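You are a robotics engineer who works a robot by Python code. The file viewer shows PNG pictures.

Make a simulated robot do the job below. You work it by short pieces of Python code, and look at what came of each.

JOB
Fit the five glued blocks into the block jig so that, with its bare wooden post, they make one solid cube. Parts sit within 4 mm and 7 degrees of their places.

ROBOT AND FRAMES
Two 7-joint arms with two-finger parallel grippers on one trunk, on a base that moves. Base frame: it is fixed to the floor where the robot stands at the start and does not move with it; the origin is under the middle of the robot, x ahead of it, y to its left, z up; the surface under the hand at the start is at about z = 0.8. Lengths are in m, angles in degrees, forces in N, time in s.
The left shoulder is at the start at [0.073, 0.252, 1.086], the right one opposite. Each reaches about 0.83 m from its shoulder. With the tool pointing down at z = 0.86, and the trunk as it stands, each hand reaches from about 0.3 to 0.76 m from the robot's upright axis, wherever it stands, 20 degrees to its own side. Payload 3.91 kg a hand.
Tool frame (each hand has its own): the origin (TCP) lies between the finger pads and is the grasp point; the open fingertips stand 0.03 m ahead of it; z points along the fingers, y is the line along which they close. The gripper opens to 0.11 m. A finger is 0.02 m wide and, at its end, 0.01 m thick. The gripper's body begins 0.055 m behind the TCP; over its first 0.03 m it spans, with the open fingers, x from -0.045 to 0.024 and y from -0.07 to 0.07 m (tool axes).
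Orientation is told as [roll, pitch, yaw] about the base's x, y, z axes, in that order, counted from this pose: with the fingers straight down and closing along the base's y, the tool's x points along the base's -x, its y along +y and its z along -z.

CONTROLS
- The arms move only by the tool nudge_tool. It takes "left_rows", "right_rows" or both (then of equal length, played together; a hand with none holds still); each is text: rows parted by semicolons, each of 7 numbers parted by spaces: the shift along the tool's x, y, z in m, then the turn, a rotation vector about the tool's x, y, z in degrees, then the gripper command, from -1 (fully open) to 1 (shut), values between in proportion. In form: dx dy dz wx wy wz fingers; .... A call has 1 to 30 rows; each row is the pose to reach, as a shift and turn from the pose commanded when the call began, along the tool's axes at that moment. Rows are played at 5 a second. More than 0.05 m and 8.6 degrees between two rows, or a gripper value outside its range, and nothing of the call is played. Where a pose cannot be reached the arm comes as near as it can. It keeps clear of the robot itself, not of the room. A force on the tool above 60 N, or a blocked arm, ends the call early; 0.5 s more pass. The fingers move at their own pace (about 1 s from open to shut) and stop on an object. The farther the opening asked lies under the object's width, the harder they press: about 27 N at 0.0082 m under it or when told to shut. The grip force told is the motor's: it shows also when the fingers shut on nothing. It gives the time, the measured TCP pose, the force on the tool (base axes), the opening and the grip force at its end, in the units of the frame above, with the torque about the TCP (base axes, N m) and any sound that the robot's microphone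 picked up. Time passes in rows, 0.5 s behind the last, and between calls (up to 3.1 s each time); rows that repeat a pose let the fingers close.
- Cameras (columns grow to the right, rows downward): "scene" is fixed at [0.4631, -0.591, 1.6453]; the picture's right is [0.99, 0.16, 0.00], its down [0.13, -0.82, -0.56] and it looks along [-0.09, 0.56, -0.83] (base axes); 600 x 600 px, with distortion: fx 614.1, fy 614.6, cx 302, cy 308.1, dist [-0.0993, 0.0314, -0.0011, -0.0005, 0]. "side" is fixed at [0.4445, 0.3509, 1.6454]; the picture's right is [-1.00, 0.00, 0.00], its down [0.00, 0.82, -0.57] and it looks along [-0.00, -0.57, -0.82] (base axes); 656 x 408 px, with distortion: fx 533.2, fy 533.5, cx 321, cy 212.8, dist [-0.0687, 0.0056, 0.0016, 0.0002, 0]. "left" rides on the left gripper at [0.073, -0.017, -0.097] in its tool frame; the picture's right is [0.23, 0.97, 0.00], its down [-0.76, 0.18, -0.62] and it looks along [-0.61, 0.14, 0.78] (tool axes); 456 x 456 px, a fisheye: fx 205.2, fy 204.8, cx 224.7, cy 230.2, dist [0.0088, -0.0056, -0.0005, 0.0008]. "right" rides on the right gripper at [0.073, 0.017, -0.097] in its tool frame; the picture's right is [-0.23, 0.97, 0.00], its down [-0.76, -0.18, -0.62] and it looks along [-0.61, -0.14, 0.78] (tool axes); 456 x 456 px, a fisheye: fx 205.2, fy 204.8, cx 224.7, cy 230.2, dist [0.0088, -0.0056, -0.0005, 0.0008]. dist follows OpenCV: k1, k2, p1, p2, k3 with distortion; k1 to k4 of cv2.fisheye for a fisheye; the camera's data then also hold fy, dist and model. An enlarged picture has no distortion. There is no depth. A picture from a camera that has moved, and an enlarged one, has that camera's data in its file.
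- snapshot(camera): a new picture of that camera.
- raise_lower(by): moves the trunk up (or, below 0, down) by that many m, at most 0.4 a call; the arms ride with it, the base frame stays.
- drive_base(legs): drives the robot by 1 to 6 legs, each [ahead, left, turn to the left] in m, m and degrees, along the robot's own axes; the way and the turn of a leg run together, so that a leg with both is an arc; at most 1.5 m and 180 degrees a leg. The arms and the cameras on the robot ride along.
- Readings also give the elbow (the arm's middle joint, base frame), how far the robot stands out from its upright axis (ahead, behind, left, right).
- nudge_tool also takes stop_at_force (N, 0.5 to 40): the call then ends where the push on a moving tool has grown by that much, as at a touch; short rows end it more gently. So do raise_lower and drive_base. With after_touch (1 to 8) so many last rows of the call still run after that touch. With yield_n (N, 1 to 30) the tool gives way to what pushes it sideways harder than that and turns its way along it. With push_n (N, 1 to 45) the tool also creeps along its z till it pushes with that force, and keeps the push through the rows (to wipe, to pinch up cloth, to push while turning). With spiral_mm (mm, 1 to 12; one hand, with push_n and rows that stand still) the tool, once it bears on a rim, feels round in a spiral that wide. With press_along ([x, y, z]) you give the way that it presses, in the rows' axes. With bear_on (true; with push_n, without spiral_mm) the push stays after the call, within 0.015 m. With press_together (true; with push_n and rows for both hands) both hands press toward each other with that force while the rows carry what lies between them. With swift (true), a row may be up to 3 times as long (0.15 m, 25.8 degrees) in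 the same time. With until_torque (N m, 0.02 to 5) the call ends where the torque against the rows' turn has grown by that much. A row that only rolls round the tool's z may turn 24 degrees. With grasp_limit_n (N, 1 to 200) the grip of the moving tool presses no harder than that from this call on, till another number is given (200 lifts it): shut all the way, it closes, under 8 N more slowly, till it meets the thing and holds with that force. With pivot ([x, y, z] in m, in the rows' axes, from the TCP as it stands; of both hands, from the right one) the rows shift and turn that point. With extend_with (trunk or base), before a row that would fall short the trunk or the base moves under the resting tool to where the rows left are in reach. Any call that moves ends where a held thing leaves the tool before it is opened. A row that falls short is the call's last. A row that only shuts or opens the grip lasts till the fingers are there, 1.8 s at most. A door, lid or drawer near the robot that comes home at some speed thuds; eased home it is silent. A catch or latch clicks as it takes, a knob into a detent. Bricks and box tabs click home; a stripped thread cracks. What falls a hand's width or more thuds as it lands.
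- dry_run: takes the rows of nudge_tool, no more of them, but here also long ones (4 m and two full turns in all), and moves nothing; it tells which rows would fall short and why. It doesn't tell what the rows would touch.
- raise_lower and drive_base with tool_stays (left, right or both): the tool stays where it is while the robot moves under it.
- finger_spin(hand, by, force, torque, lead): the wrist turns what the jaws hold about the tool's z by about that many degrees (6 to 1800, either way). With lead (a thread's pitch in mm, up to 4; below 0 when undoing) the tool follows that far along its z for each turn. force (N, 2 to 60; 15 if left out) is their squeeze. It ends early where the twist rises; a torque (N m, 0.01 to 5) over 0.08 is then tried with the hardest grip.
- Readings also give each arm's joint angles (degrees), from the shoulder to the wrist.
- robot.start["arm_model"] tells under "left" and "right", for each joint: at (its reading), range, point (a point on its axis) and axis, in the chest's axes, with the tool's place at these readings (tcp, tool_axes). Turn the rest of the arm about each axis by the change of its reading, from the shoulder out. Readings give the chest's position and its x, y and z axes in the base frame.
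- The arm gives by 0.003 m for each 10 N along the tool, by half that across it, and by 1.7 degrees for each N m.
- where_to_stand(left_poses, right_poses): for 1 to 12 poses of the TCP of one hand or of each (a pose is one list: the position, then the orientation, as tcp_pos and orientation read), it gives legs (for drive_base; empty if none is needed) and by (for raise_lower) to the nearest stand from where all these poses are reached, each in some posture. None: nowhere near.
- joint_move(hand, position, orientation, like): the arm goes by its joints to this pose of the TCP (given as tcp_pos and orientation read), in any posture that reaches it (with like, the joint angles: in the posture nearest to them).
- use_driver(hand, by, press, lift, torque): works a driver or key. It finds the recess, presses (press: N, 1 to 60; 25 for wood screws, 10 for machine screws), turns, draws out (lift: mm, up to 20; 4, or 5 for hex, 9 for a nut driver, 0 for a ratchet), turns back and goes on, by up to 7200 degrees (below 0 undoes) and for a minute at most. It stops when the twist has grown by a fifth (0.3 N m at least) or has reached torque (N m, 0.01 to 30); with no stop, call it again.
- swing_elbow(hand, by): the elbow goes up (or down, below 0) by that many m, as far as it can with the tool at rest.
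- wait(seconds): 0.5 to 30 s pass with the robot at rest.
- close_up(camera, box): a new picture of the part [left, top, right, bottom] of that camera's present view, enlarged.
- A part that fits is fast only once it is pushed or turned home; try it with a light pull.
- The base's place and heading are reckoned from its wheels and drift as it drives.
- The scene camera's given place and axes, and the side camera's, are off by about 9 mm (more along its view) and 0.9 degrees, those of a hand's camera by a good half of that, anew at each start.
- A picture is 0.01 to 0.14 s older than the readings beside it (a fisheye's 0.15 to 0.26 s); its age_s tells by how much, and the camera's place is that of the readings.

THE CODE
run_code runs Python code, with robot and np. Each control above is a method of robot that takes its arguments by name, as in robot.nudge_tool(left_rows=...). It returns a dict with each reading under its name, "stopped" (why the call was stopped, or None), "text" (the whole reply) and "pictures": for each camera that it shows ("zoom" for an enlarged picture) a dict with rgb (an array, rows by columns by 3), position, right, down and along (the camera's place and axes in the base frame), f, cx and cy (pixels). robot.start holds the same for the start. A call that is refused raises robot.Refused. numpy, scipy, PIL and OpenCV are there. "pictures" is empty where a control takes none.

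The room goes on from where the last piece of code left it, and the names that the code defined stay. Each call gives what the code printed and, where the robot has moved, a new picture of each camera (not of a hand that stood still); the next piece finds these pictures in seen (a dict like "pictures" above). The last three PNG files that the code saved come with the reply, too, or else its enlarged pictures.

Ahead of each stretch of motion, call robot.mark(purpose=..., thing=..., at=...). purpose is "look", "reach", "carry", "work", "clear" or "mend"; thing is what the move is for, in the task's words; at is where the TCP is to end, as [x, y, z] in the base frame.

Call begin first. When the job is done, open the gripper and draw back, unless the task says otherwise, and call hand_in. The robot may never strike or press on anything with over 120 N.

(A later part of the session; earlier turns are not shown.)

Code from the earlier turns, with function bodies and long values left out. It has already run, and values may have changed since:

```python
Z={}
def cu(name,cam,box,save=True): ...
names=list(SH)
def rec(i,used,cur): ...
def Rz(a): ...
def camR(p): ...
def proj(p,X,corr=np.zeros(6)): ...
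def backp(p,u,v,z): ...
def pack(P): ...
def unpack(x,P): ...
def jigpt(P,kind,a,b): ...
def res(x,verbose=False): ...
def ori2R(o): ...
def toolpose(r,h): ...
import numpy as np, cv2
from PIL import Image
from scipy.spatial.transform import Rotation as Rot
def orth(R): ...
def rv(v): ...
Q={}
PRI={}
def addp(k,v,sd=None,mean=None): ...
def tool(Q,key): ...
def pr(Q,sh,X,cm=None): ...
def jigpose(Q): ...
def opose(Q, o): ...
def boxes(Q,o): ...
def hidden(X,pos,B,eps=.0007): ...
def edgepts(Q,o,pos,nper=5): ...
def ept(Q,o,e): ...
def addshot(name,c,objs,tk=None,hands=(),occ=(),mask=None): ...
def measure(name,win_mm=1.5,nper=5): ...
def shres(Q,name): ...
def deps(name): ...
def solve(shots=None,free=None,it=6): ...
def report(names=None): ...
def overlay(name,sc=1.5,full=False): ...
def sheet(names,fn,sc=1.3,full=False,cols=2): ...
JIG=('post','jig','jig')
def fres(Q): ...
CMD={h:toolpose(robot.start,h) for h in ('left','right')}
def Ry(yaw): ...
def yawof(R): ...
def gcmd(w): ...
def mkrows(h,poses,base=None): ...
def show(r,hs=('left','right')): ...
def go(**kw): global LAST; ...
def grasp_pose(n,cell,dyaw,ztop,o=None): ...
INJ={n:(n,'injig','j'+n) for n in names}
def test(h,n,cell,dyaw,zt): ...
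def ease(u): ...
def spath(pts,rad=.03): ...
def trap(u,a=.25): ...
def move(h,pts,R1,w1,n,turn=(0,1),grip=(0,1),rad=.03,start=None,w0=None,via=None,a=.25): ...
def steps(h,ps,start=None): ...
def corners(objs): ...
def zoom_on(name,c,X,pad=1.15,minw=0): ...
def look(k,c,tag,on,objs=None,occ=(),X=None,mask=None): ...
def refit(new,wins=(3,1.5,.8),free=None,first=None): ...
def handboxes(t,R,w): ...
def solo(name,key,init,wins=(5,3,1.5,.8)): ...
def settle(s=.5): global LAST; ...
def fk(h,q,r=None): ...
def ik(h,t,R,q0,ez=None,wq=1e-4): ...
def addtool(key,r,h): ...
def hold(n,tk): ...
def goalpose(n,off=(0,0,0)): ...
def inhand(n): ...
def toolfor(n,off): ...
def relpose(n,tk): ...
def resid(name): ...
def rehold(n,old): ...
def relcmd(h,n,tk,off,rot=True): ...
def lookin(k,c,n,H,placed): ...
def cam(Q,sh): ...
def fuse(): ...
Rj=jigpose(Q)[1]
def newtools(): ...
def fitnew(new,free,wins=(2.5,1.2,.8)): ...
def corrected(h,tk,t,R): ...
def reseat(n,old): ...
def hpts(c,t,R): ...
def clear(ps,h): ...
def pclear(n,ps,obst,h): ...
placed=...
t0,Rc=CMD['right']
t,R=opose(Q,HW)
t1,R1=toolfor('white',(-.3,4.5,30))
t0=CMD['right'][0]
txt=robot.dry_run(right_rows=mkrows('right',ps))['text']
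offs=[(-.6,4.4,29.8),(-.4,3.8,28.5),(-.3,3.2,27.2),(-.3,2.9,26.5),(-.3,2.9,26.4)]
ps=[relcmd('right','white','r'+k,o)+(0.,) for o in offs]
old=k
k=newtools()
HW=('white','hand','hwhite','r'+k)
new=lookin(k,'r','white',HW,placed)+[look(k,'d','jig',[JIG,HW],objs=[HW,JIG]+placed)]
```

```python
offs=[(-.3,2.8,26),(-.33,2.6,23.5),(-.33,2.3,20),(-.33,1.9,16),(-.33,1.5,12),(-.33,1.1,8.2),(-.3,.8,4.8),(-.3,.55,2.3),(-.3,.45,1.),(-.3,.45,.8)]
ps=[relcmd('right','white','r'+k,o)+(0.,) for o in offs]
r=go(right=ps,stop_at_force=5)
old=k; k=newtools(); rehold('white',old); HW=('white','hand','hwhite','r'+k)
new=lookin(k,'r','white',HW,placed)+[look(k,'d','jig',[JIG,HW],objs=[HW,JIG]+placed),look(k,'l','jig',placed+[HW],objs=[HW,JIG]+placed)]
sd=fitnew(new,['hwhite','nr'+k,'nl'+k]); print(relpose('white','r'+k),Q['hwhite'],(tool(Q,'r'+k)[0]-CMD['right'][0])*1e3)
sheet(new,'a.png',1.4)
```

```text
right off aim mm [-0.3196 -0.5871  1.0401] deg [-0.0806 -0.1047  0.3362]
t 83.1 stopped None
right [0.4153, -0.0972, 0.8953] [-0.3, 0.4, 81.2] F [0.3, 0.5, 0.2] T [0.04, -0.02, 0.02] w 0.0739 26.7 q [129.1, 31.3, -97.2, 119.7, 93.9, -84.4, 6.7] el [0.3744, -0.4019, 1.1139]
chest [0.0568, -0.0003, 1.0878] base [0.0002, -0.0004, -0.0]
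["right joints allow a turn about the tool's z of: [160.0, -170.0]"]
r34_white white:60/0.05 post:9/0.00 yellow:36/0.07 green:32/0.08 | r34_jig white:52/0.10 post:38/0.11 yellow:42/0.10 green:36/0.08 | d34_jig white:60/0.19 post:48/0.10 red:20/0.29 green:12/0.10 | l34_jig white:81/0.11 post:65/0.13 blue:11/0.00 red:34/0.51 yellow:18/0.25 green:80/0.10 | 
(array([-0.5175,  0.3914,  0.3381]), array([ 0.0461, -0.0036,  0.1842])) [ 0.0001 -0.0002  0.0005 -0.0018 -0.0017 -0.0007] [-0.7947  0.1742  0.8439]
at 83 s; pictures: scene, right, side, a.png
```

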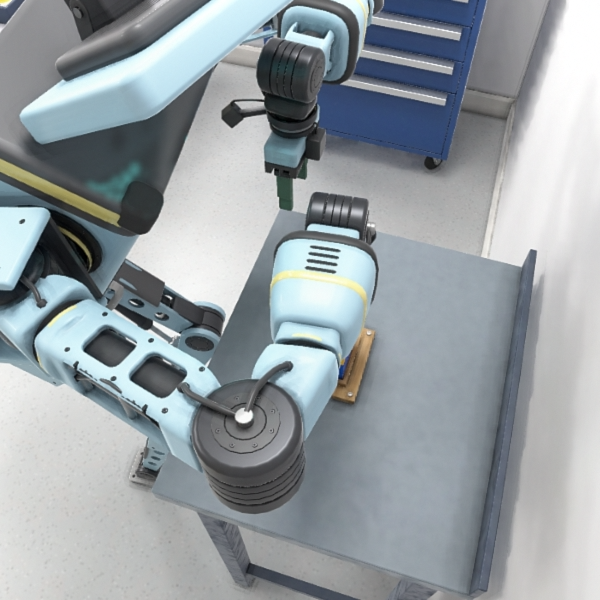

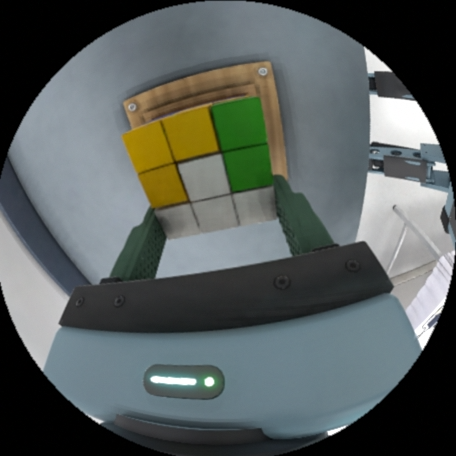

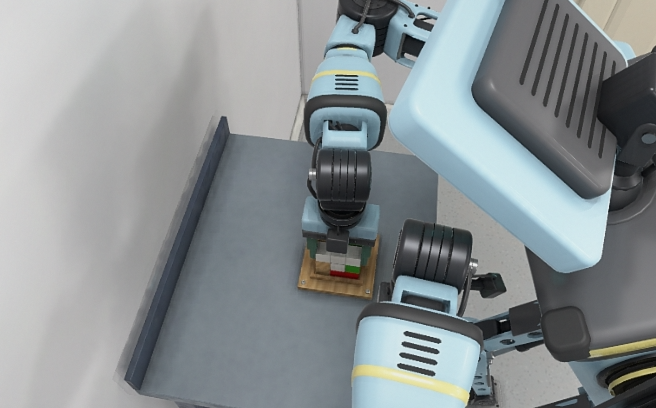

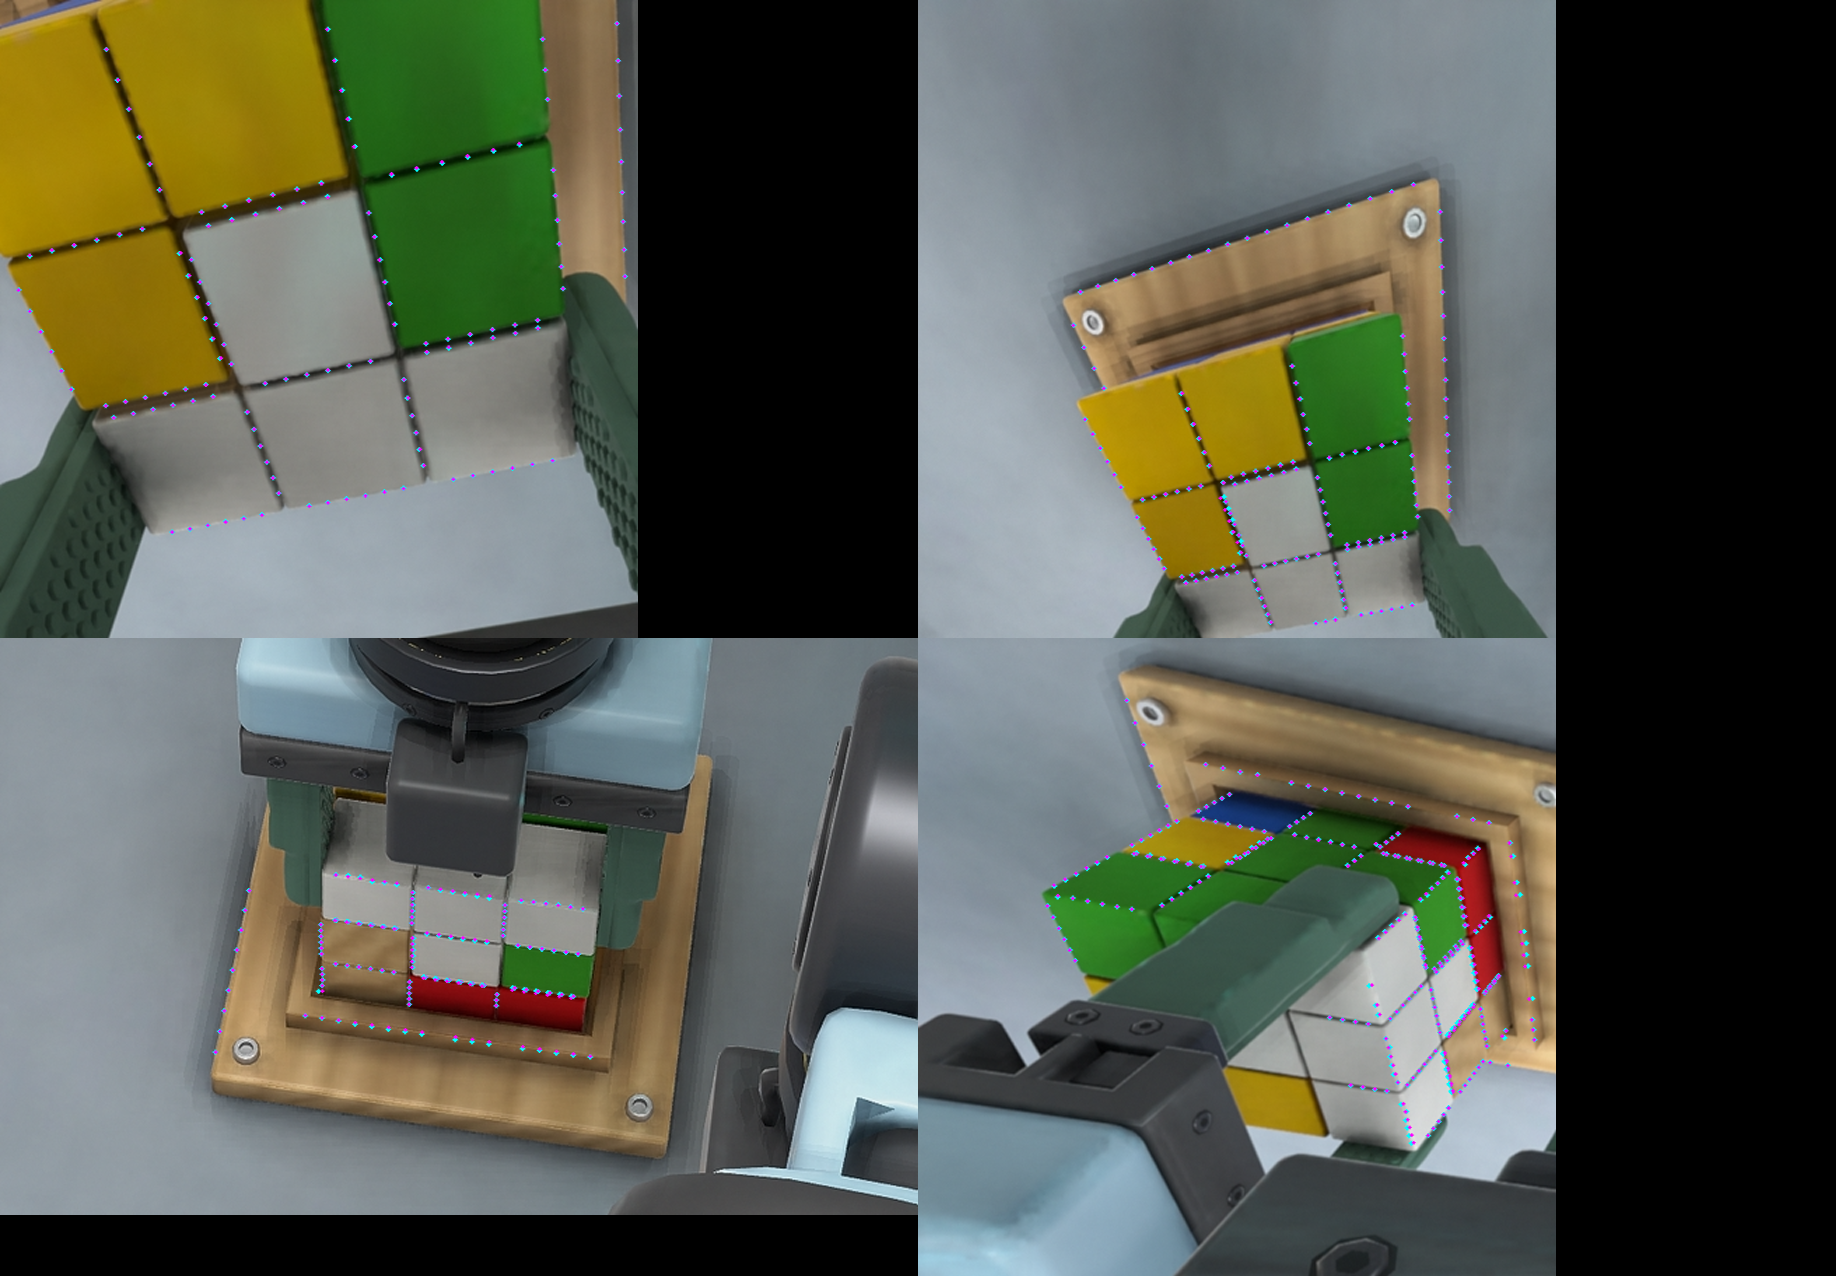

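```python
t0,Rc=CMD['right']; t0=t0+Rj@np.array([.15,-.3,-.15])*1e-3
park=np.array([.34,-.29,1.0])
ps=[(t0,Rc,0.),(t0,Rc,.088)]+move('right',[t0+[0,0,.075],park],Rc,.11,13,start=(t0,Rc),w0=.088,rad=.028,a=.3,grip=(.25,.8))
pl=[CMD['left']+(.06,)]*5+[CMD['left']+(w,) for w in np.linspace(.065,.11,10)]
print(steps('right',ps)); txt=robot.dry_run(right_rows=mkrows('right',ps))['text']; print(txt)
if 'every row' in txt:
    robot.mark(purpose='clear',thing='white block',at=park.tolist())
    r=go(right=ps,left=pl)
    for n in ('blue','red','yellow','green'): reseat(n,k)
    k=newtools(); PRI['jwhite']=(np.zeros(6),np.array([.002,.002,.002,.02,.02,.02])); Q['jwhite'][:3]=[-.0004,.0001,0]; placed=[INJ[n] for n in ('blue','red','yellow','green','white')]
    new=[look(k,'s','jig',[JIG]+placed),look(k,'d','jig',[JIG]+placed),look(k,'l','jig',placed,objs=[JIG]+placed),look(k,'r','jig',placed,objs=[JIG]+placed)]
    sd=fitnew(new,['j'+n for n in names]+['nl'+k,'nr'+k])
    for n in names: print(n,'mm',(Q['j'+n][:3]*1e3).round(1),'deg',np.degrees(Q['j'+n][3:]).round(2))
    for n,f in zip(new[:3],'abc'): Image.fromarray(Z[n]['rgb']).save('end_'+f+'.png')
```

```text
(np.float64(0.0303), np.float64(0.0))
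every row is in reach
left off aim mm [ 0.5 -0.6 -0.9] deg [-0.1915 -0.0021 -0.0541]
right off aim mm [ 0.7 -0.3  0. ] deg [ 0.1324 -0.0377 -0.1644]
t 86.8 stopped None
left [0.3305, 0.0794, 0.9791] [-0.2, -0.1, -9.0] F [0.3, 0.4, 0.2] T [0.0, -0.01, 0.02] w 0.1101 0.2 q [129.4, 28.0, -79.3, 131.0, -75.1, 95.8, -84.6] el [0.3798, 0.3792, 1.1282]
right [0.3407, -0.2903, 1.0] [-0.2, 0.2, 80.7] F [-0.5, 0.0, 0.6] T [0.02, 0.02, 0.0] w 0.1089 0.1 q [142.3, 71.3, -88.3, 137.2, 110.5, -99.8, -13.0] el [0.1999, -0.5588, 1.1274]
chest [0.0577, 0.0003, 1.0885] base [0.0002, -0.0004, -0.0]
["left joints allow a turn about the tool's z of: [90.0, -270.0]", "right joints allow a turn about the tool's z of: [190.0, -160.0]"]
s35_jig post:12/0.16 blue:25/0.22 yellow:48/0.06 white:50/0.05 | d35_jig post:60/0.11 red:21/0.11 yellow:48/0.10 green:40/0.02 white:108/0.09 | l35_jig post:24/0.01 blue:11/0.11 red:8/0.19 yellow:45/0.10 green:96/0.10 white:27/0.09 | r35_jig post:13/0.08 blue:44/0.22 yellow:75/0.07 green:22/0.04 | 
red mm [ 0.1 -0.1  0. ] deg [ 0.   -0.    0.27]
blue mm [ 0.6 -0.9  0. ] deg [-0.    0.   -0.06]
green mm [-0.7 -0.2  0.1] deg [ 0.01 -0.01  0.1 ]
white mm [-0.6  0.  -0.2] deg [-0.35  0.02  0.17]
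yellow mm [ 0.  -0.8 -0.2] deg [ 0.02 -0.04 -0.14]
at 87 s; pictures: scene, right, left, side, end_a.png, end_b.png, end_c.png
```

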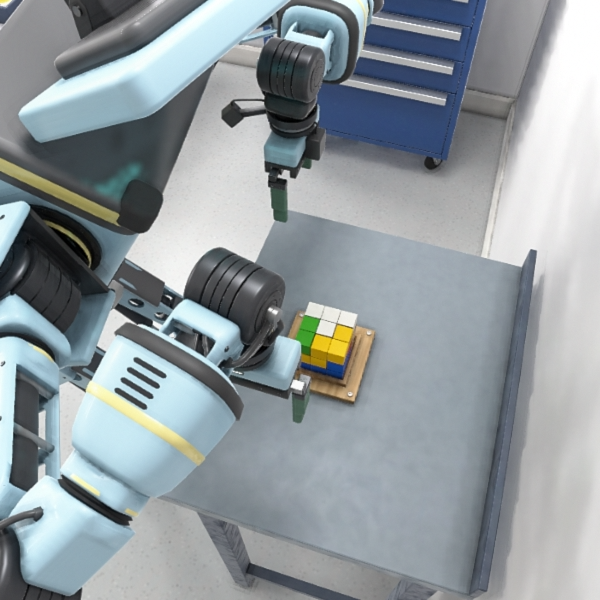

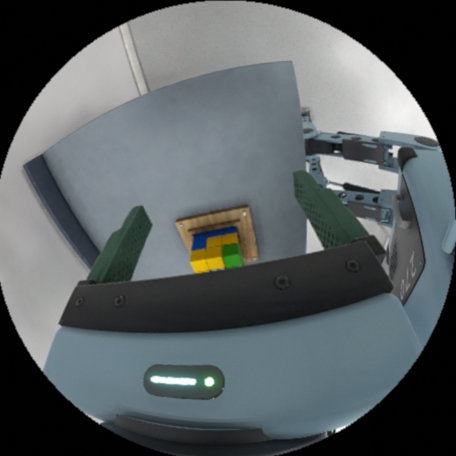

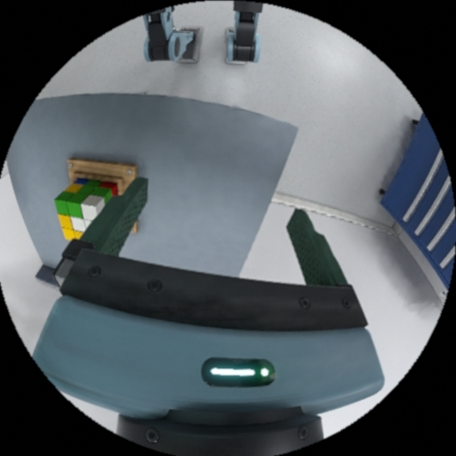

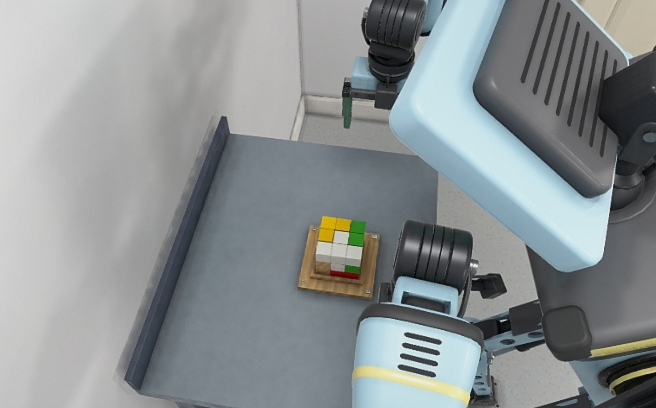

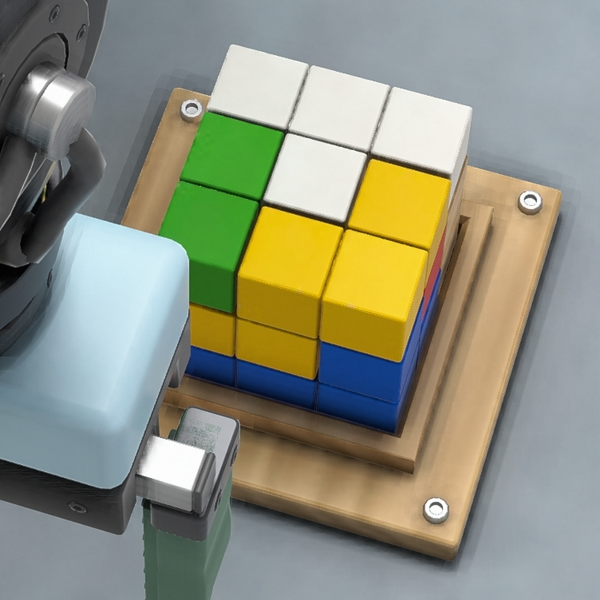

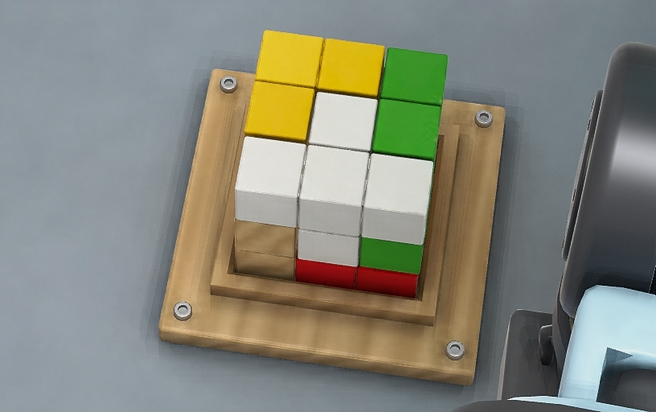

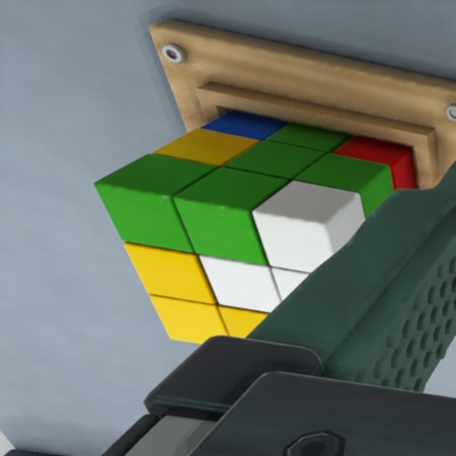

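Request:
hand_in()

```text
Handed in.
```

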